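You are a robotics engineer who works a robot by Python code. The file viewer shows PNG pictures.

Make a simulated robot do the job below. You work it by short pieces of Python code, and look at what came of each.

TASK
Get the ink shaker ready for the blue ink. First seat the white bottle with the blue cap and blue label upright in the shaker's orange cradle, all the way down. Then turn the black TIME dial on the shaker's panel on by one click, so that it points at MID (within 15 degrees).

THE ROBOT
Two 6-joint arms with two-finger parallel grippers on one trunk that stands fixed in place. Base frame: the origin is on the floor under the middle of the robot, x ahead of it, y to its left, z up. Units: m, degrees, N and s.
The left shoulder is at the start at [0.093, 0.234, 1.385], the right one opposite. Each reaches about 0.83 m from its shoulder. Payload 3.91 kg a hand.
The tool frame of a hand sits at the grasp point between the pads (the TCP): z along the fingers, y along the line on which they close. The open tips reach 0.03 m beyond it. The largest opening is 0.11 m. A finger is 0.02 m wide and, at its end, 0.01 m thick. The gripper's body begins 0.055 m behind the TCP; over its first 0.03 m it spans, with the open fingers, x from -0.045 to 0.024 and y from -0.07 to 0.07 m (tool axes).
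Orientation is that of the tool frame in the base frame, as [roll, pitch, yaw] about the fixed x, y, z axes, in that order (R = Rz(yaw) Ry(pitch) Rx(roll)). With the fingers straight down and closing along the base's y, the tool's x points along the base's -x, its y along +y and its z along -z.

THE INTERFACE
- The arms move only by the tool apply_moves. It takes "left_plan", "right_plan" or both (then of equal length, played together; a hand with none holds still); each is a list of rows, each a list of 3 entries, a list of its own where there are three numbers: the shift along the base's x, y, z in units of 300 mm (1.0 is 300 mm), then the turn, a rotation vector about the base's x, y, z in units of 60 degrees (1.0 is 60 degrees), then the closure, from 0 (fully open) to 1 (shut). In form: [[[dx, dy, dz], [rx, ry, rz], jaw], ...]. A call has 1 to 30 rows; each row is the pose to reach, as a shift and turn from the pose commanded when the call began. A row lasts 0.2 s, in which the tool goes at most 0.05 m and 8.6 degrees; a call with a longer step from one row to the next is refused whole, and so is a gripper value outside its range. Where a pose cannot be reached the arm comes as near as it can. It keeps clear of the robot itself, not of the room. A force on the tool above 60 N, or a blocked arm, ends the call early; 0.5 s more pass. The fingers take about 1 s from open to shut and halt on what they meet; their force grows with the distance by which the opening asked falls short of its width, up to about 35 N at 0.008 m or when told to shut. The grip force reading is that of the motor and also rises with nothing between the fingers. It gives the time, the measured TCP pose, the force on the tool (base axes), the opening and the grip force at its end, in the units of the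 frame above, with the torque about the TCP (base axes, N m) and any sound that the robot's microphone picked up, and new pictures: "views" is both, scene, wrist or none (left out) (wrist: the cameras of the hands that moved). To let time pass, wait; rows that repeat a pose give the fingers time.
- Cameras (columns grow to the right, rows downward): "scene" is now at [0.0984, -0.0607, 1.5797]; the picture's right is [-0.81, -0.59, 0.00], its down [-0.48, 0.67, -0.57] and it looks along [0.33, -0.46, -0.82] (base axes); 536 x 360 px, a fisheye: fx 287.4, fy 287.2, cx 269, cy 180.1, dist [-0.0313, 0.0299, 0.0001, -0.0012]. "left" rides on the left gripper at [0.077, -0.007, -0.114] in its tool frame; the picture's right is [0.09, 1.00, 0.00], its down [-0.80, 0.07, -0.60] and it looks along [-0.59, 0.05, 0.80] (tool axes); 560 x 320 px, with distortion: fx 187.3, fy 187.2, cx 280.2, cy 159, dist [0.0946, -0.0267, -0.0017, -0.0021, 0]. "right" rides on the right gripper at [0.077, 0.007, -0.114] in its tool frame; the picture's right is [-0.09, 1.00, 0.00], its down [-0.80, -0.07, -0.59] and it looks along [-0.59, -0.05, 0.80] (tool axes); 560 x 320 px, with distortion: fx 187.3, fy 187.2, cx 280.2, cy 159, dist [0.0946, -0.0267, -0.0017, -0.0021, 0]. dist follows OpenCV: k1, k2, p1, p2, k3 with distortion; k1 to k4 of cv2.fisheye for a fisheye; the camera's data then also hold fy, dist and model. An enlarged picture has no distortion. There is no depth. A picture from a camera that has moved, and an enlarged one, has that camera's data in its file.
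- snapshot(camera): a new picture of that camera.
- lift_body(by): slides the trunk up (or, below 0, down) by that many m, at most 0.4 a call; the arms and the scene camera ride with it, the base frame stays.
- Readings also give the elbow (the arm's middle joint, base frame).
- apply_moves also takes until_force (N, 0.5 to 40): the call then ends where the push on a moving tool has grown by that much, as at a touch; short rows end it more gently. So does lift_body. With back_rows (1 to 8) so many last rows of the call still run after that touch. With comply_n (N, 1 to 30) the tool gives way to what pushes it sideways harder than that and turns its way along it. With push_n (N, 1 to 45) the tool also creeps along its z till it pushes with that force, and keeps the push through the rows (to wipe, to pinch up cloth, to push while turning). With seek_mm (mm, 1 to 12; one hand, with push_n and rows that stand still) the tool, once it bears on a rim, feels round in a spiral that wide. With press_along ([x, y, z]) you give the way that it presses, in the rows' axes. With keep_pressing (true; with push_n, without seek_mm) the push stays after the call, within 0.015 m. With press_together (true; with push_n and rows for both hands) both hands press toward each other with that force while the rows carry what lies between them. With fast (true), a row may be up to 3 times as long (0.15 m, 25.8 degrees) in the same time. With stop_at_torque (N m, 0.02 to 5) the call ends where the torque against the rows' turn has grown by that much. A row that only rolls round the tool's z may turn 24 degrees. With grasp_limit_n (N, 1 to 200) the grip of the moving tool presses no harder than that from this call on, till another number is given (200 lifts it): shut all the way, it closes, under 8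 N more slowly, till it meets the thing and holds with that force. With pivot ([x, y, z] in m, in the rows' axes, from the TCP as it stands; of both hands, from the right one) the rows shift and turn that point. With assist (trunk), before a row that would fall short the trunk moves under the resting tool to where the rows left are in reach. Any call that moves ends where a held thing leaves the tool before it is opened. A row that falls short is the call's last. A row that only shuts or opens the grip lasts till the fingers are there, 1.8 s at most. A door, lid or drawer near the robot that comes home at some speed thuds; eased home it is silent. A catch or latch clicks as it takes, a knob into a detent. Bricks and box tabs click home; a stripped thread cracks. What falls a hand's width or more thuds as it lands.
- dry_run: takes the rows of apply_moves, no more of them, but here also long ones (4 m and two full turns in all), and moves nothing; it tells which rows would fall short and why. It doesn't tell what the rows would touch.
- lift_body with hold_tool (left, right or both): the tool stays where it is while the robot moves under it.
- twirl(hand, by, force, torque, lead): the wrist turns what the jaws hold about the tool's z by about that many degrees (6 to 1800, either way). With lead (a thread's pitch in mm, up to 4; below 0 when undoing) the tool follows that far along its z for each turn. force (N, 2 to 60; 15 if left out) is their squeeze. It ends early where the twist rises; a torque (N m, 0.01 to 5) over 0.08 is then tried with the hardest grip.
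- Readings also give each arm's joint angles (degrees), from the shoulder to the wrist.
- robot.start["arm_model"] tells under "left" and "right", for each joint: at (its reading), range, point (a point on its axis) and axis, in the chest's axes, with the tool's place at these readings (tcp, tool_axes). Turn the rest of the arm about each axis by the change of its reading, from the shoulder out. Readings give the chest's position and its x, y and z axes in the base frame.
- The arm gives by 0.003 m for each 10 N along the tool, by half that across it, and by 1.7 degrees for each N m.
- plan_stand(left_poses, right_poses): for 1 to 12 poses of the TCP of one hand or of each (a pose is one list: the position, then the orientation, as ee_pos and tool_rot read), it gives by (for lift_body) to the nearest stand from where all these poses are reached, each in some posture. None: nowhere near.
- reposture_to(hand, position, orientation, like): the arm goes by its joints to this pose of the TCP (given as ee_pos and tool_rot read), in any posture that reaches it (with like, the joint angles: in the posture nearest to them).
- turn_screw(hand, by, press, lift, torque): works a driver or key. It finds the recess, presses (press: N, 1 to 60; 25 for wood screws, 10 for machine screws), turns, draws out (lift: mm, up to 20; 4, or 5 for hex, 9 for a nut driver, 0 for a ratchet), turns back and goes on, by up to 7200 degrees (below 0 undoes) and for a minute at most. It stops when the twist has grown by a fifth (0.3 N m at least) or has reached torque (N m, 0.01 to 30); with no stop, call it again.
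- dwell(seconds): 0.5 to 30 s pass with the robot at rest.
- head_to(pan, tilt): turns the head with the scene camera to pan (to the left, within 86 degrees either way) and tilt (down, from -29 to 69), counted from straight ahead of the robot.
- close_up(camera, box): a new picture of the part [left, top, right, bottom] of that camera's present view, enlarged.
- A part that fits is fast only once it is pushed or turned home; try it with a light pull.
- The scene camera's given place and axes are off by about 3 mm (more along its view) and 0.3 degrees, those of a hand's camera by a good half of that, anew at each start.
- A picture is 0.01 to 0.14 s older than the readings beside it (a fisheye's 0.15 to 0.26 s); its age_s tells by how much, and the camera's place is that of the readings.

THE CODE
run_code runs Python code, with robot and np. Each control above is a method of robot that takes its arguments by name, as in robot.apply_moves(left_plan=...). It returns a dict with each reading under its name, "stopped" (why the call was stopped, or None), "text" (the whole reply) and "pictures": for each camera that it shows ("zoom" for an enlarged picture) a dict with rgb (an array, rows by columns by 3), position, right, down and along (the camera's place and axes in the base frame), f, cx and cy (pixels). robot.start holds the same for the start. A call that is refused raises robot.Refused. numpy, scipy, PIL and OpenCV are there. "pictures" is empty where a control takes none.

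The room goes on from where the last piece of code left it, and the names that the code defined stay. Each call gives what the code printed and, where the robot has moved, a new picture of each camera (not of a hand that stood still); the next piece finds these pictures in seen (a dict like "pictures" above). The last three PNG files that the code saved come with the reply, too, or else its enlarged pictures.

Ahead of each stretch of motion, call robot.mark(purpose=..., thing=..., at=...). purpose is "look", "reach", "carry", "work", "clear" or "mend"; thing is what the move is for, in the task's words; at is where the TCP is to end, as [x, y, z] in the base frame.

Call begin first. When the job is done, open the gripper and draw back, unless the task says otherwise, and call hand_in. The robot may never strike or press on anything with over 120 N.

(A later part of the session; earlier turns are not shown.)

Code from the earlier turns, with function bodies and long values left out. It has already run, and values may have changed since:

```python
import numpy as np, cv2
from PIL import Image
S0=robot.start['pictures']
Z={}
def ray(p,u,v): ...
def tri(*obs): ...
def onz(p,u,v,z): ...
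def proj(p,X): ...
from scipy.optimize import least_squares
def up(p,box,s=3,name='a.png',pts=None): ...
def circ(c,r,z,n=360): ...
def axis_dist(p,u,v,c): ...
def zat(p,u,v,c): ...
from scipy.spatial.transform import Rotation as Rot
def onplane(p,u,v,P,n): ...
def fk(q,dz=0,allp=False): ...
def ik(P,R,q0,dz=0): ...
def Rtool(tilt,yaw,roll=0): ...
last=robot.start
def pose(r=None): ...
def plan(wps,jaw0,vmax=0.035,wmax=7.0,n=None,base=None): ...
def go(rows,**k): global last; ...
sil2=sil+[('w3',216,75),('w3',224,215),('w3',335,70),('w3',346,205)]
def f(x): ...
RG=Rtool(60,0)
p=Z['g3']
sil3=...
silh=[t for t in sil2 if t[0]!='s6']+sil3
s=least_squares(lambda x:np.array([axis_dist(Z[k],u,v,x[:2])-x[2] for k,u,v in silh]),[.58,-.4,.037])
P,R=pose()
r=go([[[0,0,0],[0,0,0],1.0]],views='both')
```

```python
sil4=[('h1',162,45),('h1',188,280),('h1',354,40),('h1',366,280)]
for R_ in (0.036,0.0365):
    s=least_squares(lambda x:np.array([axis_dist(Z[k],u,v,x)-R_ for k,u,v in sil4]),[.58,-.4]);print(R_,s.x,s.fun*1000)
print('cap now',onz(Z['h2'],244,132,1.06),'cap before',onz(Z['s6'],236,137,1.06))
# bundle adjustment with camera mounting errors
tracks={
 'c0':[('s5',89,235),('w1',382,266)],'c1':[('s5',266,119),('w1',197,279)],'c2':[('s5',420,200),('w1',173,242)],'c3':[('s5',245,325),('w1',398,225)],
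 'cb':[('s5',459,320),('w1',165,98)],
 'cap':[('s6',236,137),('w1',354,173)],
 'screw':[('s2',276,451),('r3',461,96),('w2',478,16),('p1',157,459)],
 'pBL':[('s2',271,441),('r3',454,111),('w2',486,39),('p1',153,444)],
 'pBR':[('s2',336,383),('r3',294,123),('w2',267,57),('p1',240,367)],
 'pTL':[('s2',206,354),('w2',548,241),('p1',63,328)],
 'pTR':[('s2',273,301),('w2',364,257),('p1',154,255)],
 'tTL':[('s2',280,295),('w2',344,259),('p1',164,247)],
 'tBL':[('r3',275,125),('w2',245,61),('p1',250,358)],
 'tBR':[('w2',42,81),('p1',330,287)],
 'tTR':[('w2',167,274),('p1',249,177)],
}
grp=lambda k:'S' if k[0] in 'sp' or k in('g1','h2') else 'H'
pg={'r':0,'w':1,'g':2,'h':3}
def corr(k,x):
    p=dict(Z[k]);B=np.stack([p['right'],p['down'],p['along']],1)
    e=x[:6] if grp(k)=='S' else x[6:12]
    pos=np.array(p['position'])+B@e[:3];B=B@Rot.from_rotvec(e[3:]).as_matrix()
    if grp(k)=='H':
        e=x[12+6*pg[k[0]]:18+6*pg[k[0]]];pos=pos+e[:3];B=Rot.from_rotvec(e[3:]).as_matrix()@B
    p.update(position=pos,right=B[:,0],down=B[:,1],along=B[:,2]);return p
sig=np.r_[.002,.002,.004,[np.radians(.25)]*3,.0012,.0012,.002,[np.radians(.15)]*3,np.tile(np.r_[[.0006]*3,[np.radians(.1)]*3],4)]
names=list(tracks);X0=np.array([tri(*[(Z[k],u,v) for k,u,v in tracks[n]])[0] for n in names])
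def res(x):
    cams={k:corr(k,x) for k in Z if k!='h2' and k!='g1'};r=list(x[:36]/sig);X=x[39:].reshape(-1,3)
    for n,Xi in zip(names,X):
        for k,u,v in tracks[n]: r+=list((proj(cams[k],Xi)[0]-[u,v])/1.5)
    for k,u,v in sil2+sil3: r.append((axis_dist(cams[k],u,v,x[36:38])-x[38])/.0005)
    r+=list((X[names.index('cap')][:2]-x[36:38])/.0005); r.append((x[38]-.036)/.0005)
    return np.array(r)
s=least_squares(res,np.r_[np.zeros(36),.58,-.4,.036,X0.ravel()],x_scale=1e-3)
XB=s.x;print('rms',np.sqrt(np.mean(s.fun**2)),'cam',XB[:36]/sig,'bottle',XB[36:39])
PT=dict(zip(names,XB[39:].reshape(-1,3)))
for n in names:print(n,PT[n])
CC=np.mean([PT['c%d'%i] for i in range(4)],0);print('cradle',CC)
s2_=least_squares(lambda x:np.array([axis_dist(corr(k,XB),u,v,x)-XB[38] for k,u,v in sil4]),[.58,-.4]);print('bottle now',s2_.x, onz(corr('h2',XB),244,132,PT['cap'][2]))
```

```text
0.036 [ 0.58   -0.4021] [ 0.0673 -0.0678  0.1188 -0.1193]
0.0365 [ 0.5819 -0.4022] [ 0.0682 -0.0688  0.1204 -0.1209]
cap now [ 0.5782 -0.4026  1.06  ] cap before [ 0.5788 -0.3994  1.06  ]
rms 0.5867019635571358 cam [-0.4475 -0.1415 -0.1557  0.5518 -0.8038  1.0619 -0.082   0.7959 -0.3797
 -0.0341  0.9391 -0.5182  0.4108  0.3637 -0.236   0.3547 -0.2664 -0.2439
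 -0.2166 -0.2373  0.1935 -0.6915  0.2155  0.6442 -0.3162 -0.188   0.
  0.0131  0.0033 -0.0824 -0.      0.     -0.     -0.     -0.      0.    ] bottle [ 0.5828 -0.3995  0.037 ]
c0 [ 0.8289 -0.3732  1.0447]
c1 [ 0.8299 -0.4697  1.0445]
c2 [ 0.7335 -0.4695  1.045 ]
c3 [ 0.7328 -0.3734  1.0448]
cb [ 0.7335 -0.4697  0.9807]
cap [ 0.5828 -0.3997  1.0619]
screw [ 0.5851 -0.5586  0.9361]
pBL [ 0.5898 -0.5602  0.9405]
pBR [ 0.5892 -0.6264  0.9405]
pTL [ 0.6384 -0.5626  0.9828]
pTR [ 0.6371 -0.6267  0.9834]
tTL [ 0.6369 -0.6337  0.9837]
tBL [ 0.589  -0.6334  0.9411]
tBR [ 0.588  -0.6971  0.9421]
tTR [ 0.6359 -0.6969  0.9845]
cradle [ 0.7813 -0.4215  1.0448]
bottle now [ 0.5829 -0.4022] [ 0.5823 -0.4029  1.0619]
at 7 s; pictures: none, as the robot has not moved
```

```python
CMD=np.array([0.5785,-0.4028,0.9974])
H=np.array([0.7765,-0.4215,1.156])
rows=plan([([0.580,-0.403,1.05],RG,1),([0.605,-0.406,1.125],RG,1),([0.68,-0.414,1.172],RG,1),([0.755,-0.420,1.171],RG,1),(H,RG,1)],1,vmax=0.028,base=(CMD,RG))
print(len(rows),robot.dry_run(right_plan=rows)['text'])
robot.mark(purpose='carry',thing='white bottle with the blue cap and blue label',at=[0.7765,-0.4215,1.084])
r=go(rows,views='both');CMD=H.copy()
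W4=r['pictures']
Z['k1']=robot.close_up(camera='scene',box=[125,55,205,135])['pictures']['zoom']
Z['k2']=robot.close_up(camera='right',box=[190,0,370,185])['pictures']['zoom']
```

```text
14 every row is in reach
{'stopped': None, 't': 10.5, 'right_ee_pos': [0.7747, -0.4208, 1.1586], 'right_tool_rot': [179.5, 59.9, 179.3], 'right_force': [-0.7, 0.7, -5.0], 'right_wrist_torque': [-0.01, 0.04, 0.03], 'right_grip_width': 0.0689, 'right_finger_force': 35.1, 'right_joint angles': [40.8, 32.0, 0.0, 66.2, 31.9, -49.0, -2.9], 'right_elbow': [0.3258, -0.396, 1.18]}
["right joints allow a turn about the tool's z of: [170.0, -160.0]", 'chest position: [0.0084, -0.0021, 1.38]']
at 10 s; pictures: scene, right, 030_zoom.png, 031_zoom.png
```

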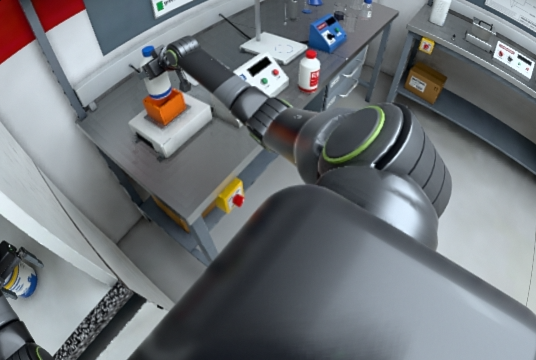

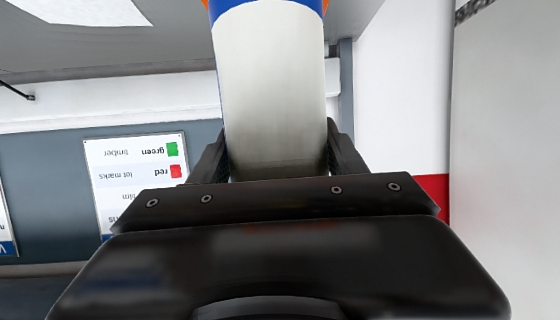

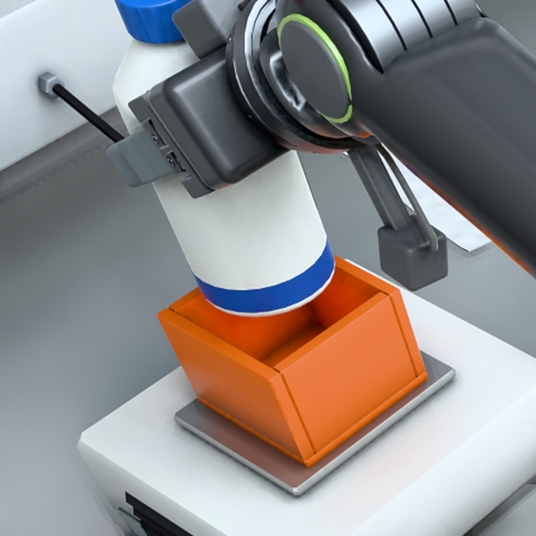

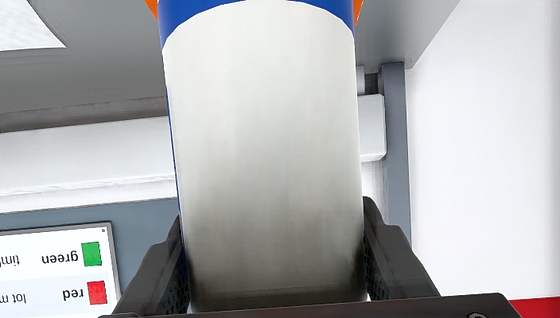

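```python
Z['k3']=robot.close_up(camera='scene',box=[138,75,190,127])['pictures']['zoom']
Z['k4']=robot.close_up(camera='right',box=[190,0,345,60])['pictures']['zoom']
sn=robot.snapshot(camera='right');print(sn['text'])
p=Z['k3'];print({a:(b if a!='rgb' else b.shape) for a,b in p.items()})
p=Z['k4'];print({a:(b if a!='rgb' else b.shape) for a,b in p.items()})
up(Z['k3'],(60,40,470,400),2,'a.png')
up(sn['pictures']['right'],(190,0,345,60),6,'b.png')
up(Z['k4'],(0,0,560,318),2,'c.png')
```

```text
taken
{'position': array([ 0.1018, -0.0602,  1.5794]), 'right': array([-0.8096, -0.5869,  0.0042]), 'down': array([-0.4858,  0.6661, -0.566 ]), 'along': array([ 0.3294, -0.4603, -0.8244]), 'f': 1999.6, 'cx': 1074.5, 'cy': 878.3, 'age_s': 0.196, 'rgb': (536, 536, 3)}
{'position': array([ 0.6391, -0.4135,  1.1483]), 'right': array([0.0487, 0.9957, 0.0799]), 'down': array([-0.1132, -0.0739,  0.9909]), 'along': array([ 0.9924, -0.0573,  0.1091]), 'f': 702.5, 'cx': 323.8, 'cy': 585.7, 'age_s': 0.042, 'rgb': (318, 560, 3)}
at 10 s; pictures: a.png, b.png, c.png
```

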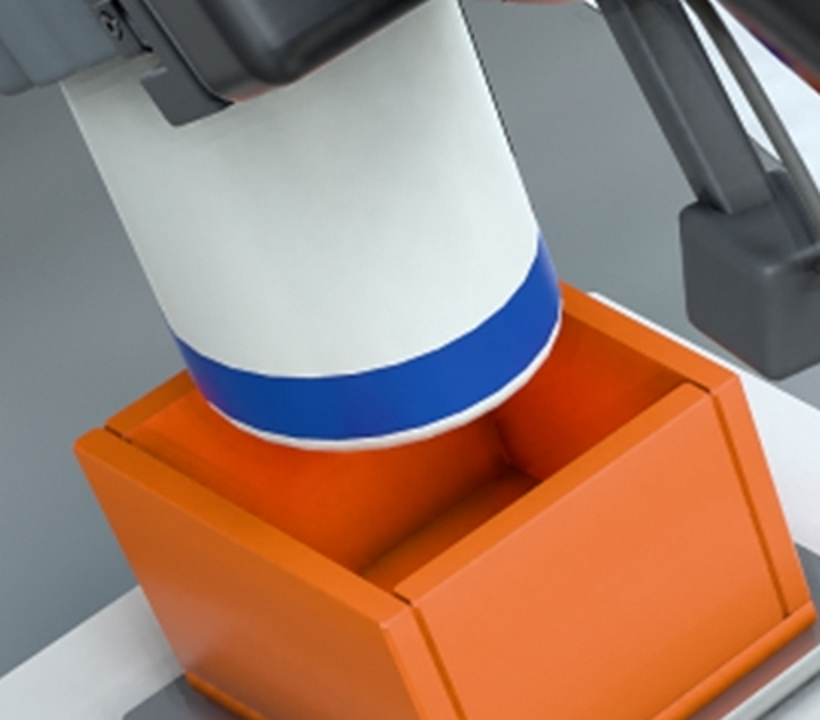

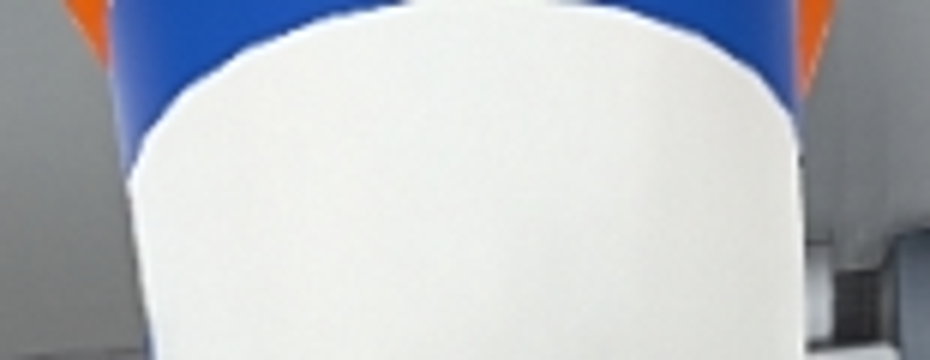

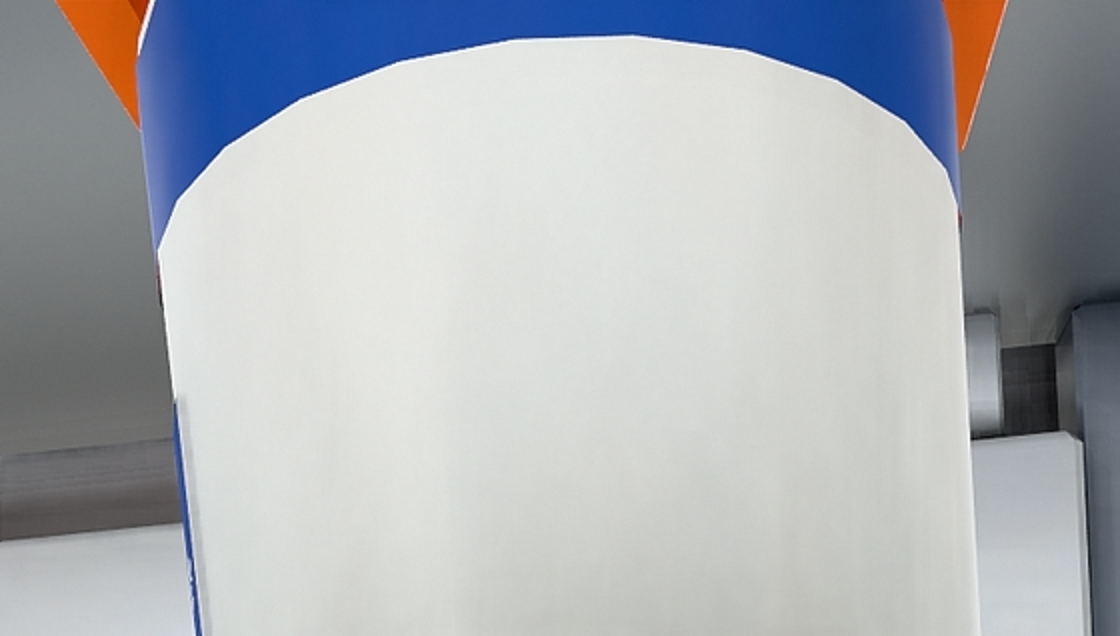

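```python
k3=corr('p1',XB); 
def cam(k,g):
    p=dict(Z[k]);B=np.stack([p['right'],p['down'],p['along']],1);e=XB[:6] if g=='S' else XB[6:12]
    pos=np.array(p['position'])+B@e[:3];B=B@Rot.from_rotvec(e[3:]).as_matrix()
    p.update(position=pos,right=B[:,0],down=B[:,1],along=B[:,2]);return p
k3=cam('k3','S');k4=cam('k4','H')
t3=lambda u,v:((u+.5)/2-.5+60,(v+.5)/2-.5+40);t4=lambda u,v:((u+.5)/2-.5,(v+.5)/2-.5)
zr=1.0448
Q=[onz(k3,*t3(*a),zr) for a in [(75,445),(385,627),(738,378)]];print(np.array(Q),'centre',(Q[0]+Q[2])/2)
print('hand rim',[onz(k4,*t4(*a),zr) for a in [(56,0),(140,128),(1006,0),(963,148)]])
s=least_squares(lambda x:np.array([axis_dist(k4,*t4(*a),x)-.0365 for a in [(137,65),(158,250),(951,40),(960,210)]]),[.78,-.42]);print('hand bottle',s.x,s.fun*1000)
# band height from the start picture, same camera
s6=cam('s6','S')
bandpts=[(245,438),(300,453),(355,438),(385,405)]
s=least_squares(lambda x:np.array([np.linalg.norm(onz(s6,*a,x[0])[:2]-XB[36:38])-.0367 for a in bandpts]),[.915]);zb0=s.x[0];print('band z',zb0,s.fun*1000)
for dz in(0.1585,0.161):
  zb=zb0+dz
  s=least_squares(lambda x:np.array([np.linalg.norm(onz(k3,*t3(*a),zb)[:2]-x)-.0367 for a in [(172,335),(250,374),(320,377),(420,358),(500,312),(540,240)]]+[axis_dist(k3,*t3(*a),x)-.0367 for a in [(168,325),(540,228)]]),[.78,-.42]);print('scene bottle',dz,s.x,s.fun*1000)
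print(robot.dwell.__doc__)
```

```text
[[ 0.8283 -0.3733  1.0448]
 [ 0.7329 -0.3731  1.0448]
 [ 0.7329 -0.4687  1.0448]] centre [ 0.7806 -0.421   1.0448]
hand rim [array([ 0.7867, -0.4712,  1.0448]), array([ 0.807 , -0.4711,  1.0448]), array([ 0.8027, -0.3748,  1.0448]), array([ 0.8285, -0.3748,  1.0448])]
hand bottle [ 0.7791 -0.4227] [ 0.0308 -0.0308 -0.0168  0.0168]
band z 0.9188497767381804 [-0.323  -0.1014  0.5329 -0.4199]
scene bottle 0.1585 [ 0.7847 -0.4235] [ 1.122   0.1381 -0.6976 -0.1285  0.2856  0.6986  0.644   0.7418]
scene bottle 0.161 [ 0.7815 -0.4219] [ 0.9823  0.1235 -0.6603 -0.0815  0.2801  0.567   0.4731  0.5631]
None
at 10 s; pictures: none, as the robot has not moved
```

```python
zs=[.004,.012,.022,.032,.042,.052,.060,.066,.070,.073,.076,.079,.082]
rows=[[[-0.0005/0.3,0,-z/0.3],[0,0,0],1.0] for z in zs]
r=go(rows,until_force=8,views='both')
W5=r['pictures']
Z['m1']=robot.close_up(camera='scene',box=[125,55,205,135])['pictures']['zoom']
Z['m2']=robot.close_up(camera='right',box=[150,0,410,185])['pictures']['zoom']
```

```text
{'stopped': "stopped in row 13 (right hand): the force on the tool changed by as much as was asked; the commanded pose now lies on the row's line, as far along as the tool got", 't': 14.8, 'right_ee_pos': [0.7756, -0.4191, 1.0819], 'right_tool_rot': [179.9, 60.1, 179.7], 'right_force': [0.2, -0.3, -1.5], 'right_wrist_torque': [-0.08, -0.02, -0.01], 'right_grip_width': 0.069, 'right_finger_force': 34.4, 'right_joint angles': [38.3, 28.5, 0.0, 57.2, 33.5, -37.9, -9.2], 'right_elbow': [0.3189, -0.3795, 1.1599]}
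["right joints allow a turn about the tool's z of: [180.0, -160.0]", 'chest position: [0.0072, -0.0017, 1.3803]', "stopped in row 13 (right hand): the force on the tool changed by as much as was asked; the commanded pose now lies on the row's line, as far along as the tool got"]
at 15 s; pictures: scene, right, 037_zoom.png, 038_zoom.png
```

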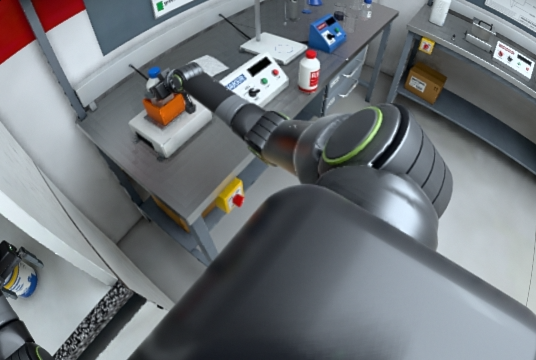

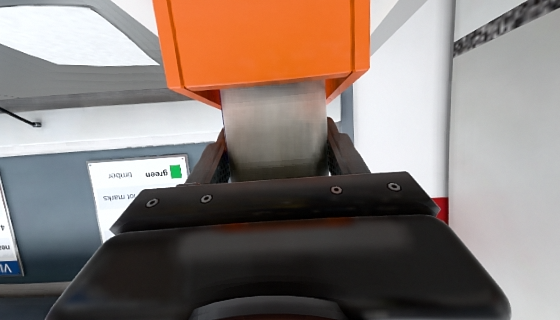

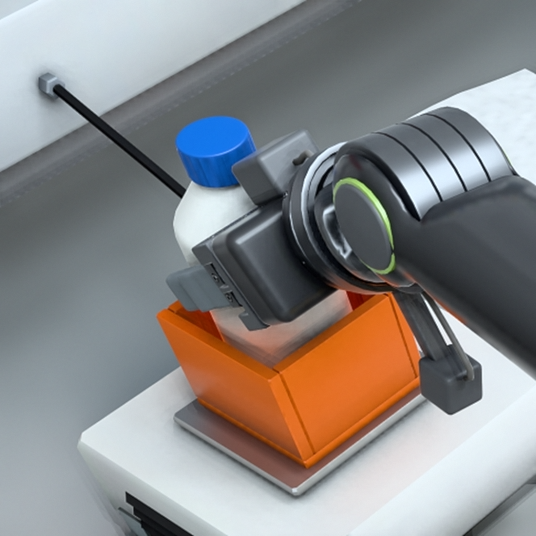

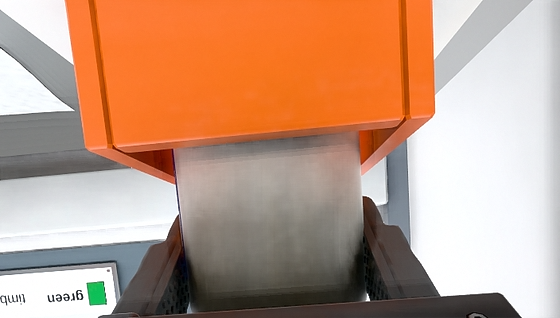

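```python
pp=np.array([PT[n] for n in ('pBL','pBR','pTL','pTR','tTL','tBL','tBR','tTR','screw')]);pc=pp.mean(0)
n=np.linalg.svd(pp-pc)[2][2];n*=np.sign(n[2]);print('normal',n,np.degrees(np.arccos(n[2])),np.degrees(np.arctan2(-n[1],-n[0])))
upv=(PT['tTL']+PT['tTR']-PT['tBL']-PT['tBR']+PT['pTL']+PT['pTR']-PT['pBL']-PT['pBR']);upv-=n*(upv@n);upv/=np.linalg.norm(upv);rt=np.cross(upv,n);print(upv,rt)
bc=np.mean([PT[k] for k in('tTL','tBL','tBR','tTR')],0);print('box centre',bc)
loc=lambda X:np.array([(X-bc)@rt,(X-bc)@upv,(X-bc)@n])*1000
p1=corr('p1',XB);w2=corr('w2',XB);r3=corr('r3',XB)
for nme,a,b,c_ in [('mark outer',(251,243),(205,231),(201,229)),('mark inner',(275,243),(161,215),(173,218))]:
    X,e=tri((p1,*a),(w2,*b),(r3,*c_));print(nme,X,e,loc(X))
def rectify(p,h,half=.045,N=450,c=None):
    c=bc if c is None else c
    g=np.linspace(-half,half,N);U,V=np.meshgrid(g,-g)
    X=c+h*n+U.reshape(-1,1)*rt+V.reshape(-1,1)*upv;uv=proj(p,X).reshape(N,N,2).astype(np.float32)
    im=cv2.remap(p['rgb'].astype(np.uint8),uv[...,0],uv[...,1],cv2.INTER_CUBIC)
    for t in np.arange(-.04,.041,.01):
        i=int(round((t+half)/(2*half)*(N-1)))
        cv2.line(im,(i,N//2-4),(i,N//2+4),(255,0,255),1);cv2.line(im,(N//2-4,i),(N//2+4,i),(255,0,255),1)
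    return im
Image.fromarray(np.hstack([rectify(p,0) for p in(p1,w2,r3)])).save('a.png')
Image.fromarray(np.hstack([rectify(p,.026) for p in(p1,w2,r3)])).save('b.png')
```

```text
normal [-0.662   0.0188  0.7493] 41.470255579697294 -1.630404202110926
[ 0.7492 -0.0117  0.6622] [-0.0212 -0.9998  0.0064]
box centre [ 0.6125 -0.6653  0.9629]
mark outer [ 0.5996 -0.653   0.989 ] [0.8, 0.6, 0.7] [-11.8316   7.5576  28.2968]
mark inner [ 0.595  -0.6635  0.9853] [0.5, 0.6, 1.0] [-1.3174  1.7597 28.4543]
at 15 s; pictures: a.png, b.png
```

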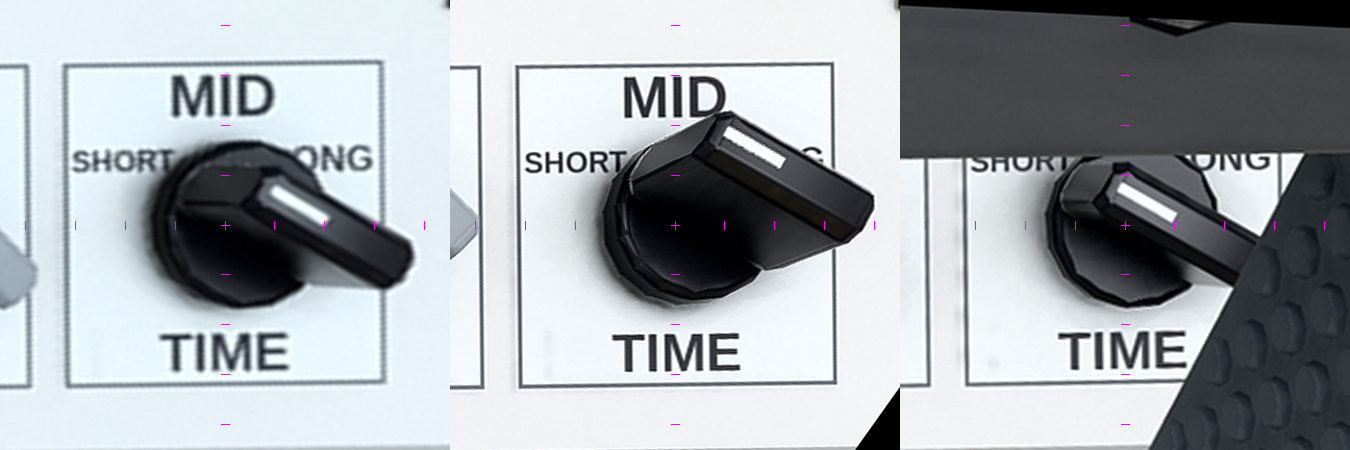

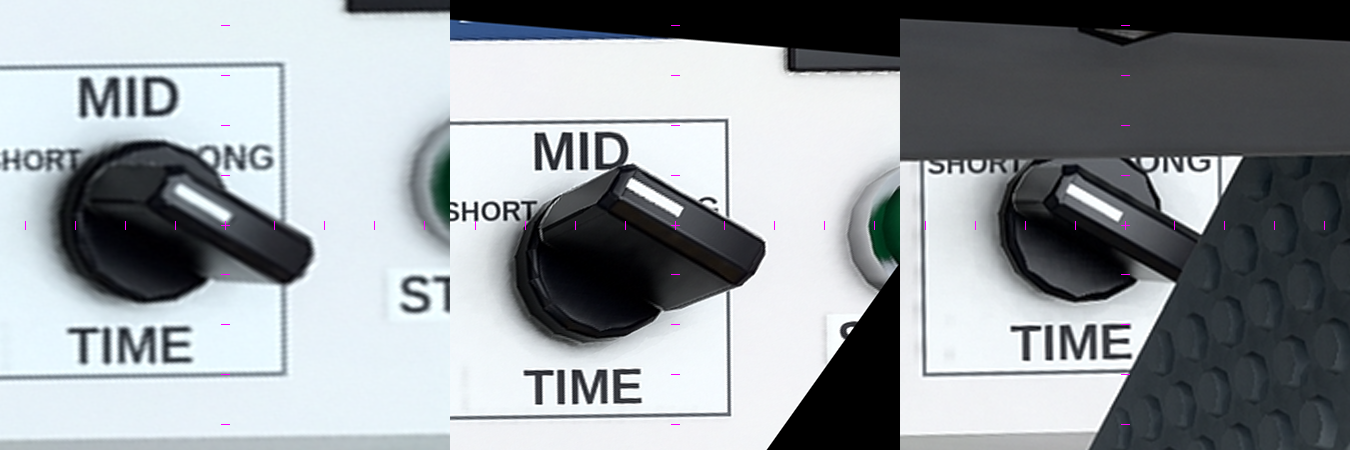

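```python
RD0=Rtool(42,-0.8,-60);RD1=Rtool(42,-0.8,0);nz=-RD0[:,2]
print('bar dir (tool -x)',-RD0[:,0]@rt,-RD0[:,0]@upv)
D=bc+0.040*nz;print(D)
q=np.array(last['right_joint angles'])
for P,R in [(D+.055*nz,RD0),(D,RD0),(D,Rtool(42,-.8,-30)),(D,RD1),(D+.1*nz,RD1)]:
    q,e=ik(P,R,q);print(q.round(0),round(e,1),fk(q,allp=True)[2][3])
A0,RA=pose()
wps=[(A0-0.10*RG[:,2],RG,0.0),([0.61,-0.53,1.125],Rtool(50,-.4,-28),0.35),(D+.055*nz,RD0,0.62)]
rowsD=plan(wps,0.0,vmax=0.035)
print(len(rowsD),robot.dry_run(right_plan=rowsD)['text'])
for rw in rowsD:
    P=A0+np.array(rw[0])*.3;R=Rot.from_rotvec(np.radians(np.array(rw[1])*60)).as_matrix()@RA
    w=.055*(1-rw[2])+.012
    pts=np.array([P+R@np.array(v) for v in [[a,b*w,.03] for a in(-.01,.01) for b in(-1,1)]+[[a,b*.075,-.055] for a in(-.045,.024) for b in(-1,1)]+[[.10,b*.03,-.10] for b in(-1,1)]])
    print(P,round(rw[2],2),'maxx',pts[:,0].max().round(3),'minz',pts[:,2].min().round(3),'over panel',((pts-bc)@n).min().round(3))
```

```text
bar dir (tool -x) -0.8665445674800373 0.49893139844895107
[ 0.5857 -0.6649  0.9926]
[ 14.  58.   0.  57.  77. -48. -93.] 0.0 [ 0.1662 -0.5283  1.2084]
[  26.   51.    0.   37.   76.  -46. -106.] 0.0 [ 0.2289 -0.497   1.1983]
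[ 26.  51.   0.  38.  76. -46. -76.] 0.0 [ 0.2289 -0.497   1.1983]
[ 26.  51.   0.  38.  76. -46. -46.] 0.0 [ 0.2289 -0.497   1.1983]
[  6.  65.   0.  67.  82. -47. -25.] 0.0 [ 0.1246 -0.5511  1.2364]
15 every row is in reach
[ 0.7632 -0.4191  1.091 ] 0.0 maxx 0.794 minz 1.054 over panel -0.032
[ 0.7393 -0.4191  1.1084] 0.0 maxx 0.77 minz 1.072 over panel -0.003
[ 0.712  -0.4191  1.1253] 0.0 maxx 0.743 minz 1.089 over panel 0.028
[ 0.6886 -0.4191  1.1319] 0.0 maxx 0.72 minz 1.095 over panel 0.048
[ 0.6686 -0.4284  1.1315] 0.03 maxx 0.701 minz 1.096 over panel 0.062
[ 0.6505 -0.4512  1.1305] 0.11 maxx 0.686 minz 1.099 over panel 0.072
[ 0.6342 -0.4812  1.1288] 0.21 maxx 0.673 minz 1.091 over panel 0.08
[ 0.6193 -0.512   1.1267] 0.3 maxx 0.661 minz 1.085 over panel 0.087
[ 0.6056 -0.5379  1.1238] 0.37 maxx 0.649 minz 1.08 over panel 0.094
[ 0.5928 -0.5619  1.1157] 0.43 maxx 0.637 minz 1.071 over panel 0.096
[ 0.5806 -0.5861  1.1019] 0.48 maxx 0.626 minz 1.056 over panel 0.094
[ 0.5695 -0.6104  1.0837] 0.53 maxx 0.615 minz 1.038 over panel 0.088
[ 0.5594 -0.6349  1.0622] 0.57 maxx 0.605 minz 1.017 over panel 0.079
[ 0.5522 -0.6546  1.0433] 0.61 maxx 0.597 minz 0.998 over panel 0.07
[ 0.5489 -0.6644  1.0335] 0.62 maxx 0.594 minz 0.989 over panel 0.065
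at 15 s; pictures: scene
```

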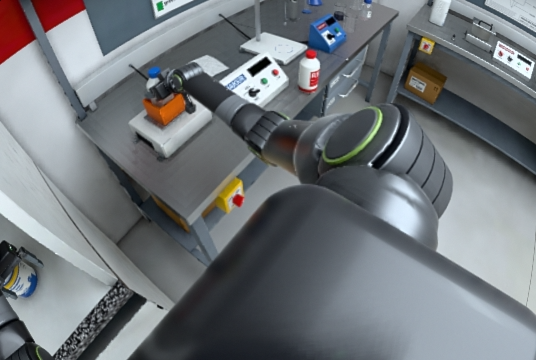

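```python
A0,RA=pose()
A1=A0-0.095*RG[:,2]
robot.mark(purpose='clear',thing='white bottle with the blue cap and blue label',at=A1.round(4).tolist())
rows=[[[0,0,0],[0,0,0],0.1]]+plan([(A1,RG,0.1)],0.1,vmax=0.035,base=(A0,RG))
r=go(rows)
assert r['stopped'] is None
robot.mark(purpose='reach',thing='black TIME dial',at=D.round(4).tolist())
rows=plan([([0.61,-0.53,1.12],Rtool(50,-.4,-28),0.38),(D+.05*nz,RD0,0.64)],0.1,vmax=0.035)
r=go(rows,views='both');W6=r['pictures']
Z['n1']=robot.close_up(camera='scene',box=[125,55,205,135])['pictures']['zoom']
Z['n2']=robot.close_up(camera='right',box=[200,60,360,180])['pictures']['zoom']
Z['n3']=robot.close_up(camera='scene',box=[215,55,295,135])['pictures']['zoom']
```

```text
{'stopped': None, 't': 17.8, 'right_ee_pos': [0.6931, -0.4189, 1.1299], 'right_tool_rot': [179.5, 60.0, 179.3], 'right_force': [0.1, 0.4, 0.3], 'right_wrist_torque': [-0.02, 0.01, -0.02], 'right_grip_width': 0.0988, 'right_finger_force': 0.0, 'right_joint angles': [25.7, 35.2, 0.0, 86.2, 30.9, -51.7, 5.5], 'right_elbow': [0.2472, -0.4281, 1.1366]}
["right joints allow a turn about the tool's z of: [160.0, -170.0]", 'chest position: [0.006, -0.0011, 1.3804]']
{'stopped': None, 't': 21.3, 'right_ee_pos': [0.553, -0.665, 1.0293], 'right_tool_rot': [-142.0, 19.5, -113.9], 'right_force': [-0.5, -0.5, -0.2], 'right_wrist_torque': [0.0, 0.01, -0.01], 'right_grip_width': 0.0397, 'right_finger_force': 0.1, 'right_joint angles': [13.7, 58.2, 0.0, 57.5, 77.3, -47.5, -92.0], 'right_elbow': [0.1626, -0.5283, 1.2059]}
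["right joints allow a turn about the tool's z of: [260.0, -80.0]", 'chest position: [0.0058, -0.0012, 1.3784]']
at 21 s; pictures: scene, right, 044_zoom.png, 045_zoom.png, 046_zoom.png
```

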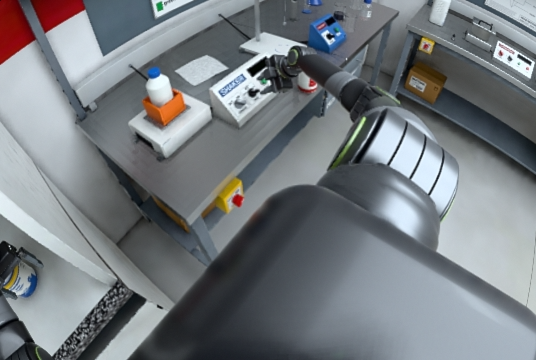

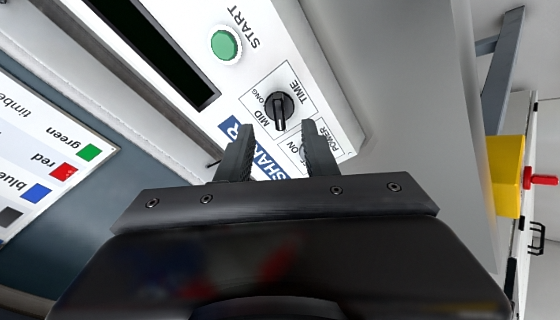

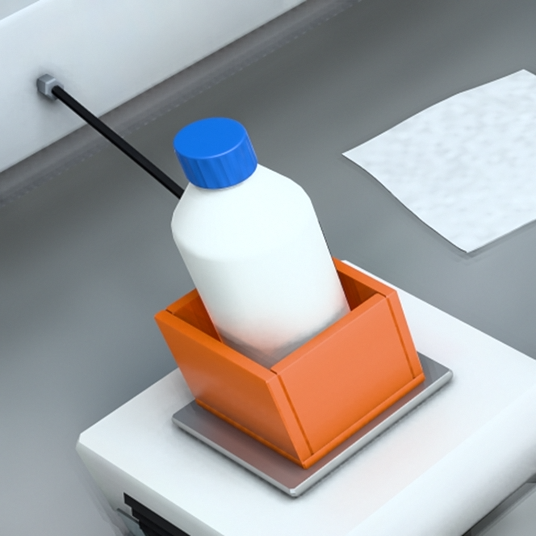

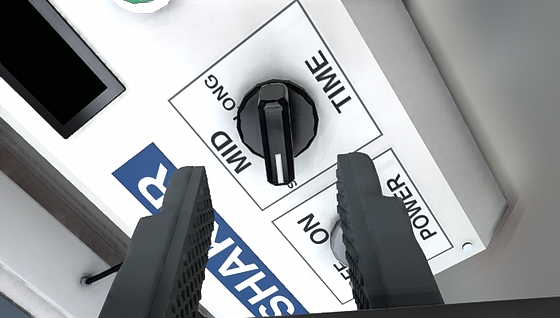

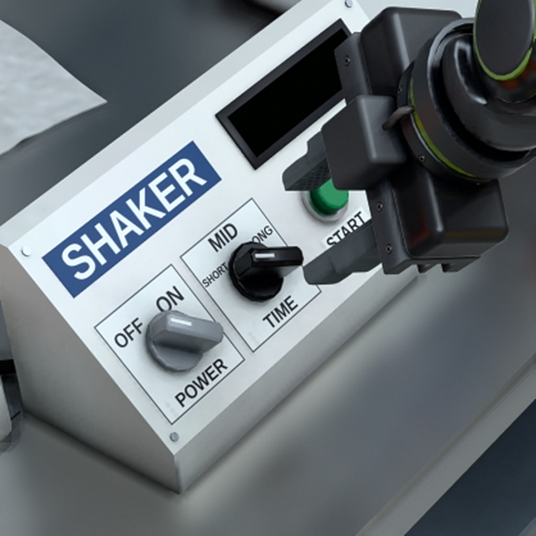

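```python
for nm,p in(('raw',Z['n2']),('corr',cam('n2','H'))):
    Q=np.array([onplane(p,u,v,bc,n) for u,v in [(168,99),(297,0),(382,134),(263,210)]])
    print(nm,[loc(x).round(1) for x in Q],'centre',loc(Q.mean(0)),Q.mean(0))
    a=onplane(p,281,182,bc+.0284*n,n);b=onplane(p,279,155,bc+.0284*n,n);print('mark',loc(a),loc(b))
    P,R=pose();print('in tool',R.T@(Q.mean(0)-P))
    print('tips',[proj(p,P+R@np.array([xx,s_*.0198,.03]))[0].round(0) for xx in(-.01,.01) for s_ in(-1,1)])
print(Rot.from_matrix(pose()[1]@RD0.T).as_rotvec(degrees=True),pose()[0]-(D+.05*nz))
```

```text
raw [array([33.7, 32.1,  0. ]), array([ 33.7, -30.2,   0. ]), array([-28.6, -31.1,  -0. ]), array([-30. ,  31.6,  -0. ])] centre [ 2.1889  0.6107 -0.    ] [ 0.6129 -0.6675  0.9633]
mark [-10.3253   7.6006  28.4   ] [-0.75    1.7997 28.4   ]
in tool [ 0.0013 -0.0011  0.0891]
tips [array([224., 221.]), array([344., 212.]), array([214., 166.]), array([343., 155.])]
corr [array([32.9, 32.5, -0. ]), array([ 33.1, -30.1,   0. ]), array([-29.6, -31.1,  -0. ]), array([-31.1,  31.8,  -0. ])] centre [1.352  0.7889 0.    ] [ 0.613  -0.6667  0.9634]
mark [-11.3057   7.8699  28.4   ] [-1.6487  2.0532 28.4   ]
in tool [ 0.0005 -0.0008  0.0892]
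tips [array([223., 218.]), array([343., 209.]), array([213., 163.]), array([342., 153.])]
[-0.0628 -0.0277  0.104 ] [ 0.0007 -0.0005 -0.0005]
at 21 s; pictures: none, as the robot has not moved
```

```python
P,R=pose()
Dg=P+R@np.array([0.0005,-0.0009,0.049])
rows=plan([(Dg,RD0,0.70)],0.64,vmax=0.016,base=(P,RD0))
r=go(rows)
assert r['stopped'] is None and np.linalg.norm(r['right_force'])<4
r=go([[[0,0,0],[0,0,0],1.0]],grasp_limit_n=20,views='both')
Z['q1']=robot.close_up(camera='right',box=[200,70,360,190])['pictures']['zoom']
Z['q2']=robot.close_up(camera='scene',box=[225,65,285,125])['pictures']['zoom']
print(Dg)
```

```text
{'stopped': None, 't': 23.2, 'right_ee_pos': [0.5847, -0.6668, 0.9944], 'right_tool_rot': [-142.3, 19.4, -113.9], 'right_force': [-0.5, 0.1, 0.2], 'right_wrist_torque': [-0.02, 0.02, -0.01], 'right_grip_width': 0.0376, 'right_finger_force': 0.1, 'right_joint angles': [23.9, 51.9, 0.0, 41.2, 76.0, -46.7, -103.8], 'right_elbow': [0.2232, -0.5013, 1.1971]}
["right joints allow a turn about the tool's z of: [270.0, -60.0]", 'chest position: [0.006, -0.0011, 1.3784]']
{'stopped': None, 't': 24.6, 'right_ee_pos': [0.5834, -0.6659, 0.9928], 'right_tool_rot': [-142.3, 19.6, -113.8], 'right_force': [-2.3, 0.4, 0.0], 'right_mean force': [-1.16, 0.47, -0.26], 'right_wrist_torque': [0.07, 0.08, 0.06], 'right_grip_width': 0.0109, 'right_finger_force': 21.7, 'right_joint angles': [23.9, 51.9, 0.0, 40.9, 76.4, -46.8, -104.3], 'right_elbow': [0.2232, -0.5013, 1.1971]}
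["right joints allow a turn about the tool's z of: [270.0, -60.0]", 'chest position: [0.0054, -0.0007, 1.3784]']
[ 0.5862 -0.6663  0.9933]
at 25 s; pictures: scene, right, 050_zoom.png, 051_zoom.png
```

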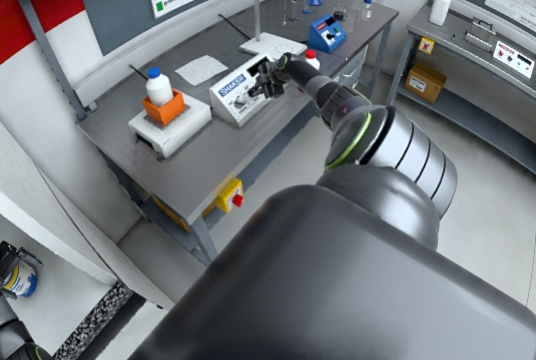

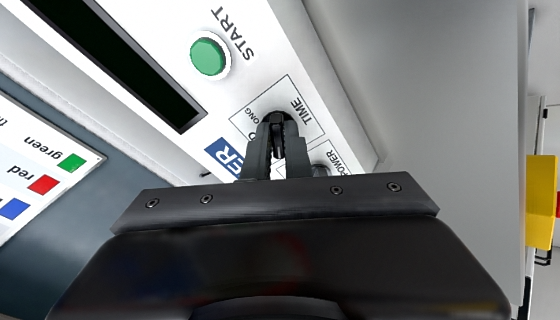

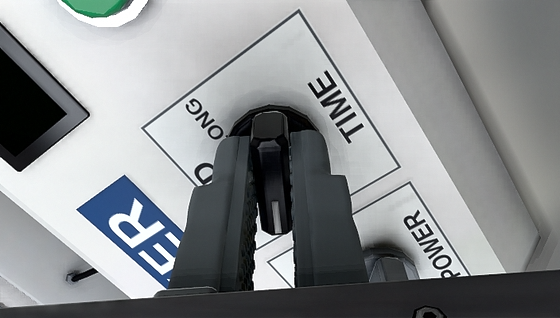

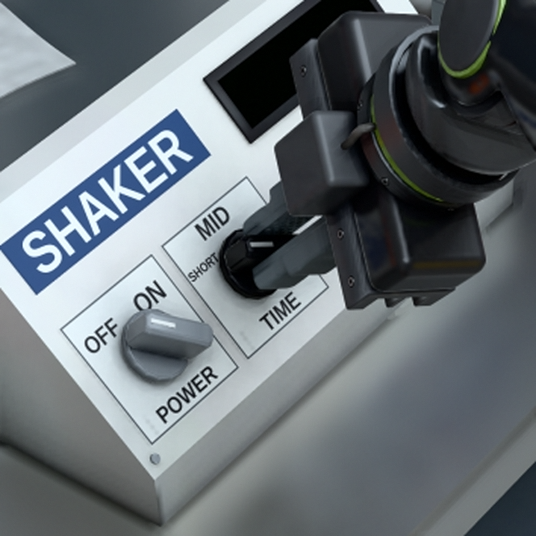

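```python
robot.mark(purpose='work',thing='black TIME dial',at=Dg.round(4).tolist())
ax=RD0[:,2]
angs=[3,9,17,25,33,41,49,55,59,60]
rows=[[[0,0,0],(ax*a/60).tolist(),1.0] for a in angs]
r=go(rows,stop_at_torque=1.0,views='both')
print(r['text'])
Z['t1']=robot.close_up(camera='right',box=[200,70,360,190])['pictures']['zoom']
Z['t2']=robot.close_up(camera='scene',box=[225,65,285,125])['pictures']['zoom']
print(Rot.from_matrix(RD1.T@pose()[1]).as_rotvec(degrees=True))
```

```text
{'stopped': None, 't': 26.8, 'right_ee_pos': [0.5818, -0.6653, 0.9915], 'right_tool_rot': [179.5, 41.5, 179.4], 'right_force': [-6.5, 8.4, 2.1], 'right_wrist_torque': [0.04, 0.01, 0.09], 'right_grip_width': 0.0109, 'right_finger_force': 21.5, 'right_joint angles': [24.4, 51.8, 0.0, 39.9, 76.8, -47.2, -45.1], 'right_elbow': [0.2194, -0.5003, 1.1985]}
["right joints allow a turn about the tool's z of: [210.0, -120.0]", 'chest position: [0.0033, -0.0007, 1.3805]', 'heard: click']
t: 26.8
left_ee_pos: [0.6403, 0.2358, 1.0473]
left_tool_rot: [180.0, -0.2, 180.0]
left_force: [0.1, -0.2, 0.3]
left_wrist_torque: [0.02, 0.01, 0.01]
left_grip_width: 0.1101
left_finger_force: 0.0
left_joint angles: [46.4, 10.2, 0.0, 64.6, 12.2, -109.8, 7.2]
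left_elbow: [0.3582, 0.2662, 1.1602]
right_ee_pos: [0.5818, -0.6653, 0.9915]
right_tool_rot: [179.5, 41.5, 179.4]
right_force: [-6.5, 8.4, 2.1]
right_wrist_torque: [0.04, 0.01, 0.09]
right_grip_width: 0.0109
right_finger_force: 21.5
right_joint angles: [24.4, 51.8, 0.0, 39.9, 76.8, -47.2, -45.1]
right_elbow: [0.2194, -0.5003, 1.1985]
right joints allow a turn about the tool's z of: [210.0, -120.0]
trunk travel left (down, up): [-0.875, 0.065]
chest position: [0.0033, -0.0007, 1.3805]
chest axes: [[1.0, -0.0001, -0.0031], [0.0001, 1.0, 0.0003], [0.0031, -0.0003, 1.0]]
head pan, tilt: [-54.1, 55.3]
heard: click
[-0.6332  0.5006 -0.147 ]
at 27 s; pictures: scene, right, 054_zoom.png, 055_zoom.png
```

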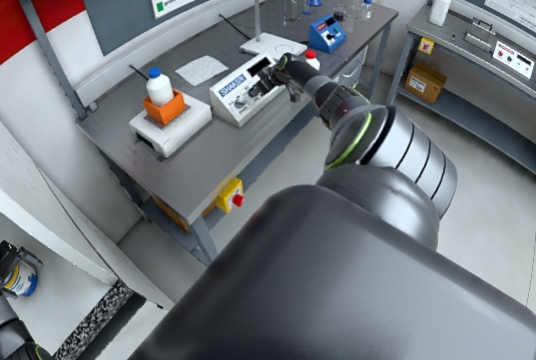

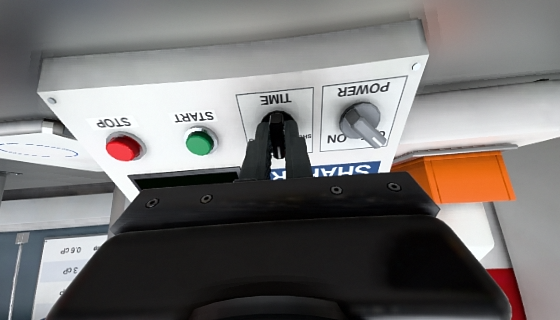

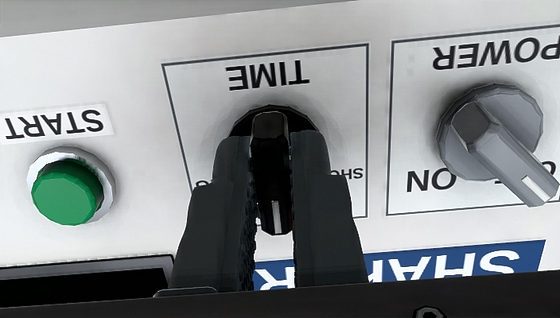

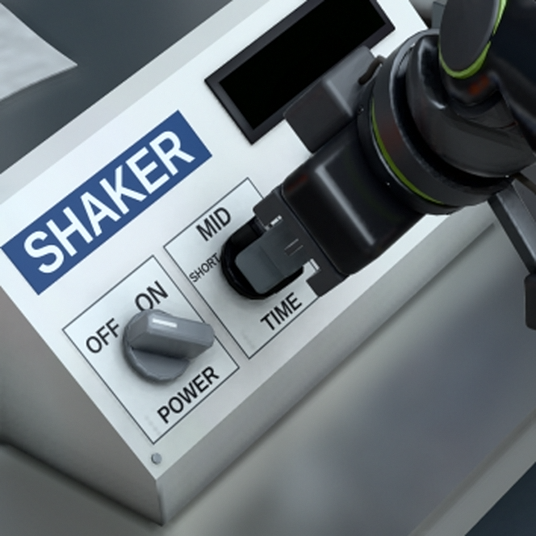

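```python
P,R=pose()
E=P+0.13*nz
robot.mark(purpose='clear',thing='black TIME dial',at=E.round(4).tolist())
rows=[[[0,0,0],[0,0,0],0.66]]+plan([(P+0.04*nz,RD1,0.62),(E,RD1,0.0)],0.66,vmax=0.026,base=(P,RD1))
print(len(rows),robot.dry_run(right_plan=rows)['text'])
r=go(rows,grasp_limit_n=200,views='both')
Z['u1']=robot.close_up(camera='right',box=[200,40,360,150])['pictures']['zoom']
Z['u2']=robot.close_up(camera='scene',box=[225,65,285,125])['pictures']['zoom']
Z['u3']=robot.close_up(camera='scene',box=[125,55,205,135])['pictures']['zoom']
```

```text
9 every row is in reach
{'stopped': None, 't': 30.5, 'right_ee_pos': [0.498, -0.667, 1.0916], 'right_tool_rot': [-179.8, 41.7, 179.5], 'right_force': [0.5, 0.4, -0.5], 'right_wrist_torque': [0.04, 0.04, 0.02], 'right_grip_width': 0.11, 'right_finger_force': 0.0, 'right_joint angles': [-1.5, 72.1, 0.0, 74.2, 87.2, -43.6, -21.6], 'right_elbow': [0.0943, -0.5679, 1.2737]}
["right joints allow a turn about the tool's z of: [190.0, -150.0]", 'chest position: [0.006, -0.0028, 1.38]']
at 30 s; pictures: scene, right, 059_zoom.png, 060_zoom.png, 061_zoom.png
```

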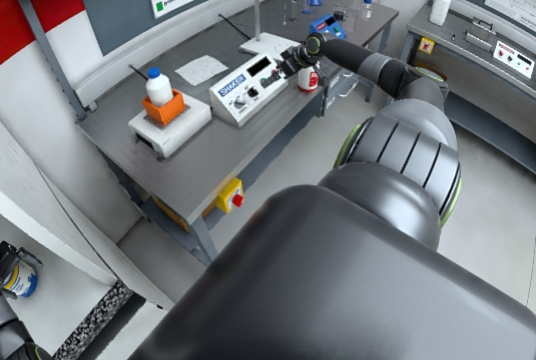

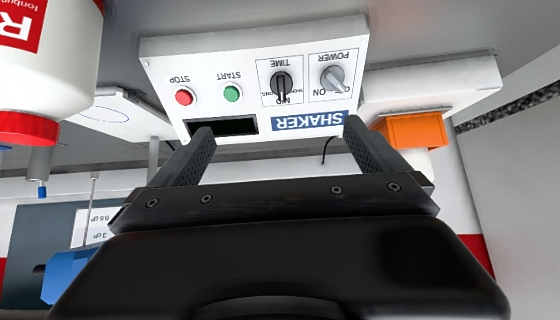

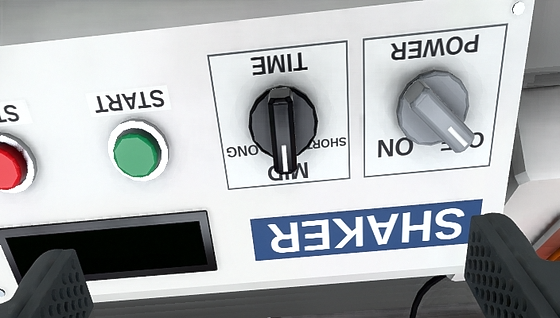

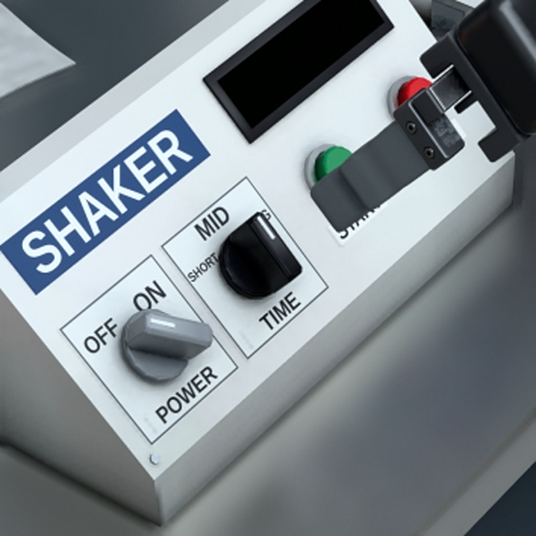

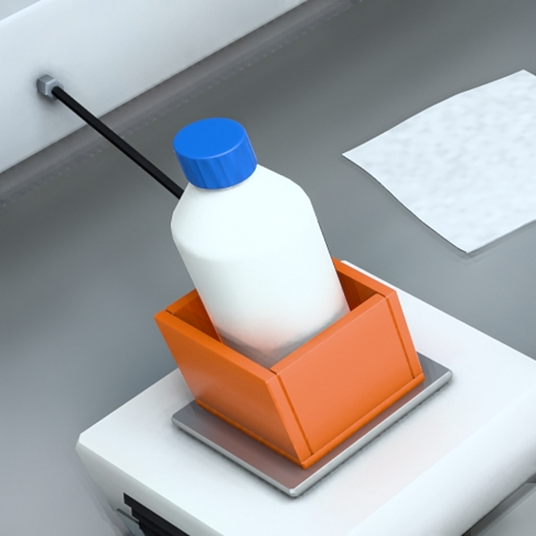

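```python
p=cam('u1','H')
Q=[loc(onplane(p,u,v,bc,n)) for u,v in [(228,188),(207,55),(348,40),(350,179)]]
upd=(Q[0]+Q[3]-Q[1]-Q[2])[:2]
m=(loc(onplane(p,285,168,bc+.0284*n,n))-loc(onplane(p,284,145,bc+.0284*n,n)))[:2]
print('dial off MID, deg',np.degrees(np.arctan2(m[0],m[1])-np.arctan2(upd[0],upd[1])))
X=zat(cam('u3','S'),210,138,CC[:2]);print('cap top',X,'bottle base',X[2]-(PT['cap'][2]-0.9),'cradle outer bottom',PT['cb'][2])
a=S0['scene']['rgb'];b=r['pictures']['scene']['rgb']
Image.fromarray(np.hstack([a[20:220,100:370],b[20:220,100:370]]).astype(np.uint8)).resize((1350,500),Image.BICUBIC).save('a.png')
```

```text
dial off MID, deg 2.544165607081068
cap top [ 0.7811 -0.4219  1.1469] bottle base 0.9849871092825314 cradle outer bottom 0.9807321659593061
at 30 s; pictures: a.png
```

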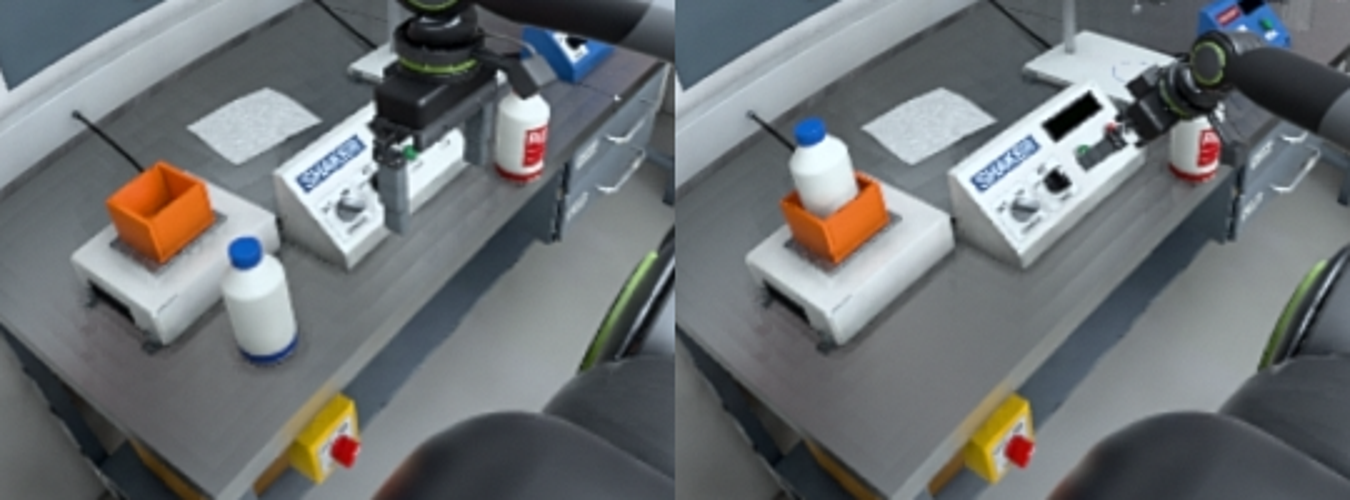

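Request:
hand_in()

```text
Handed in.
```

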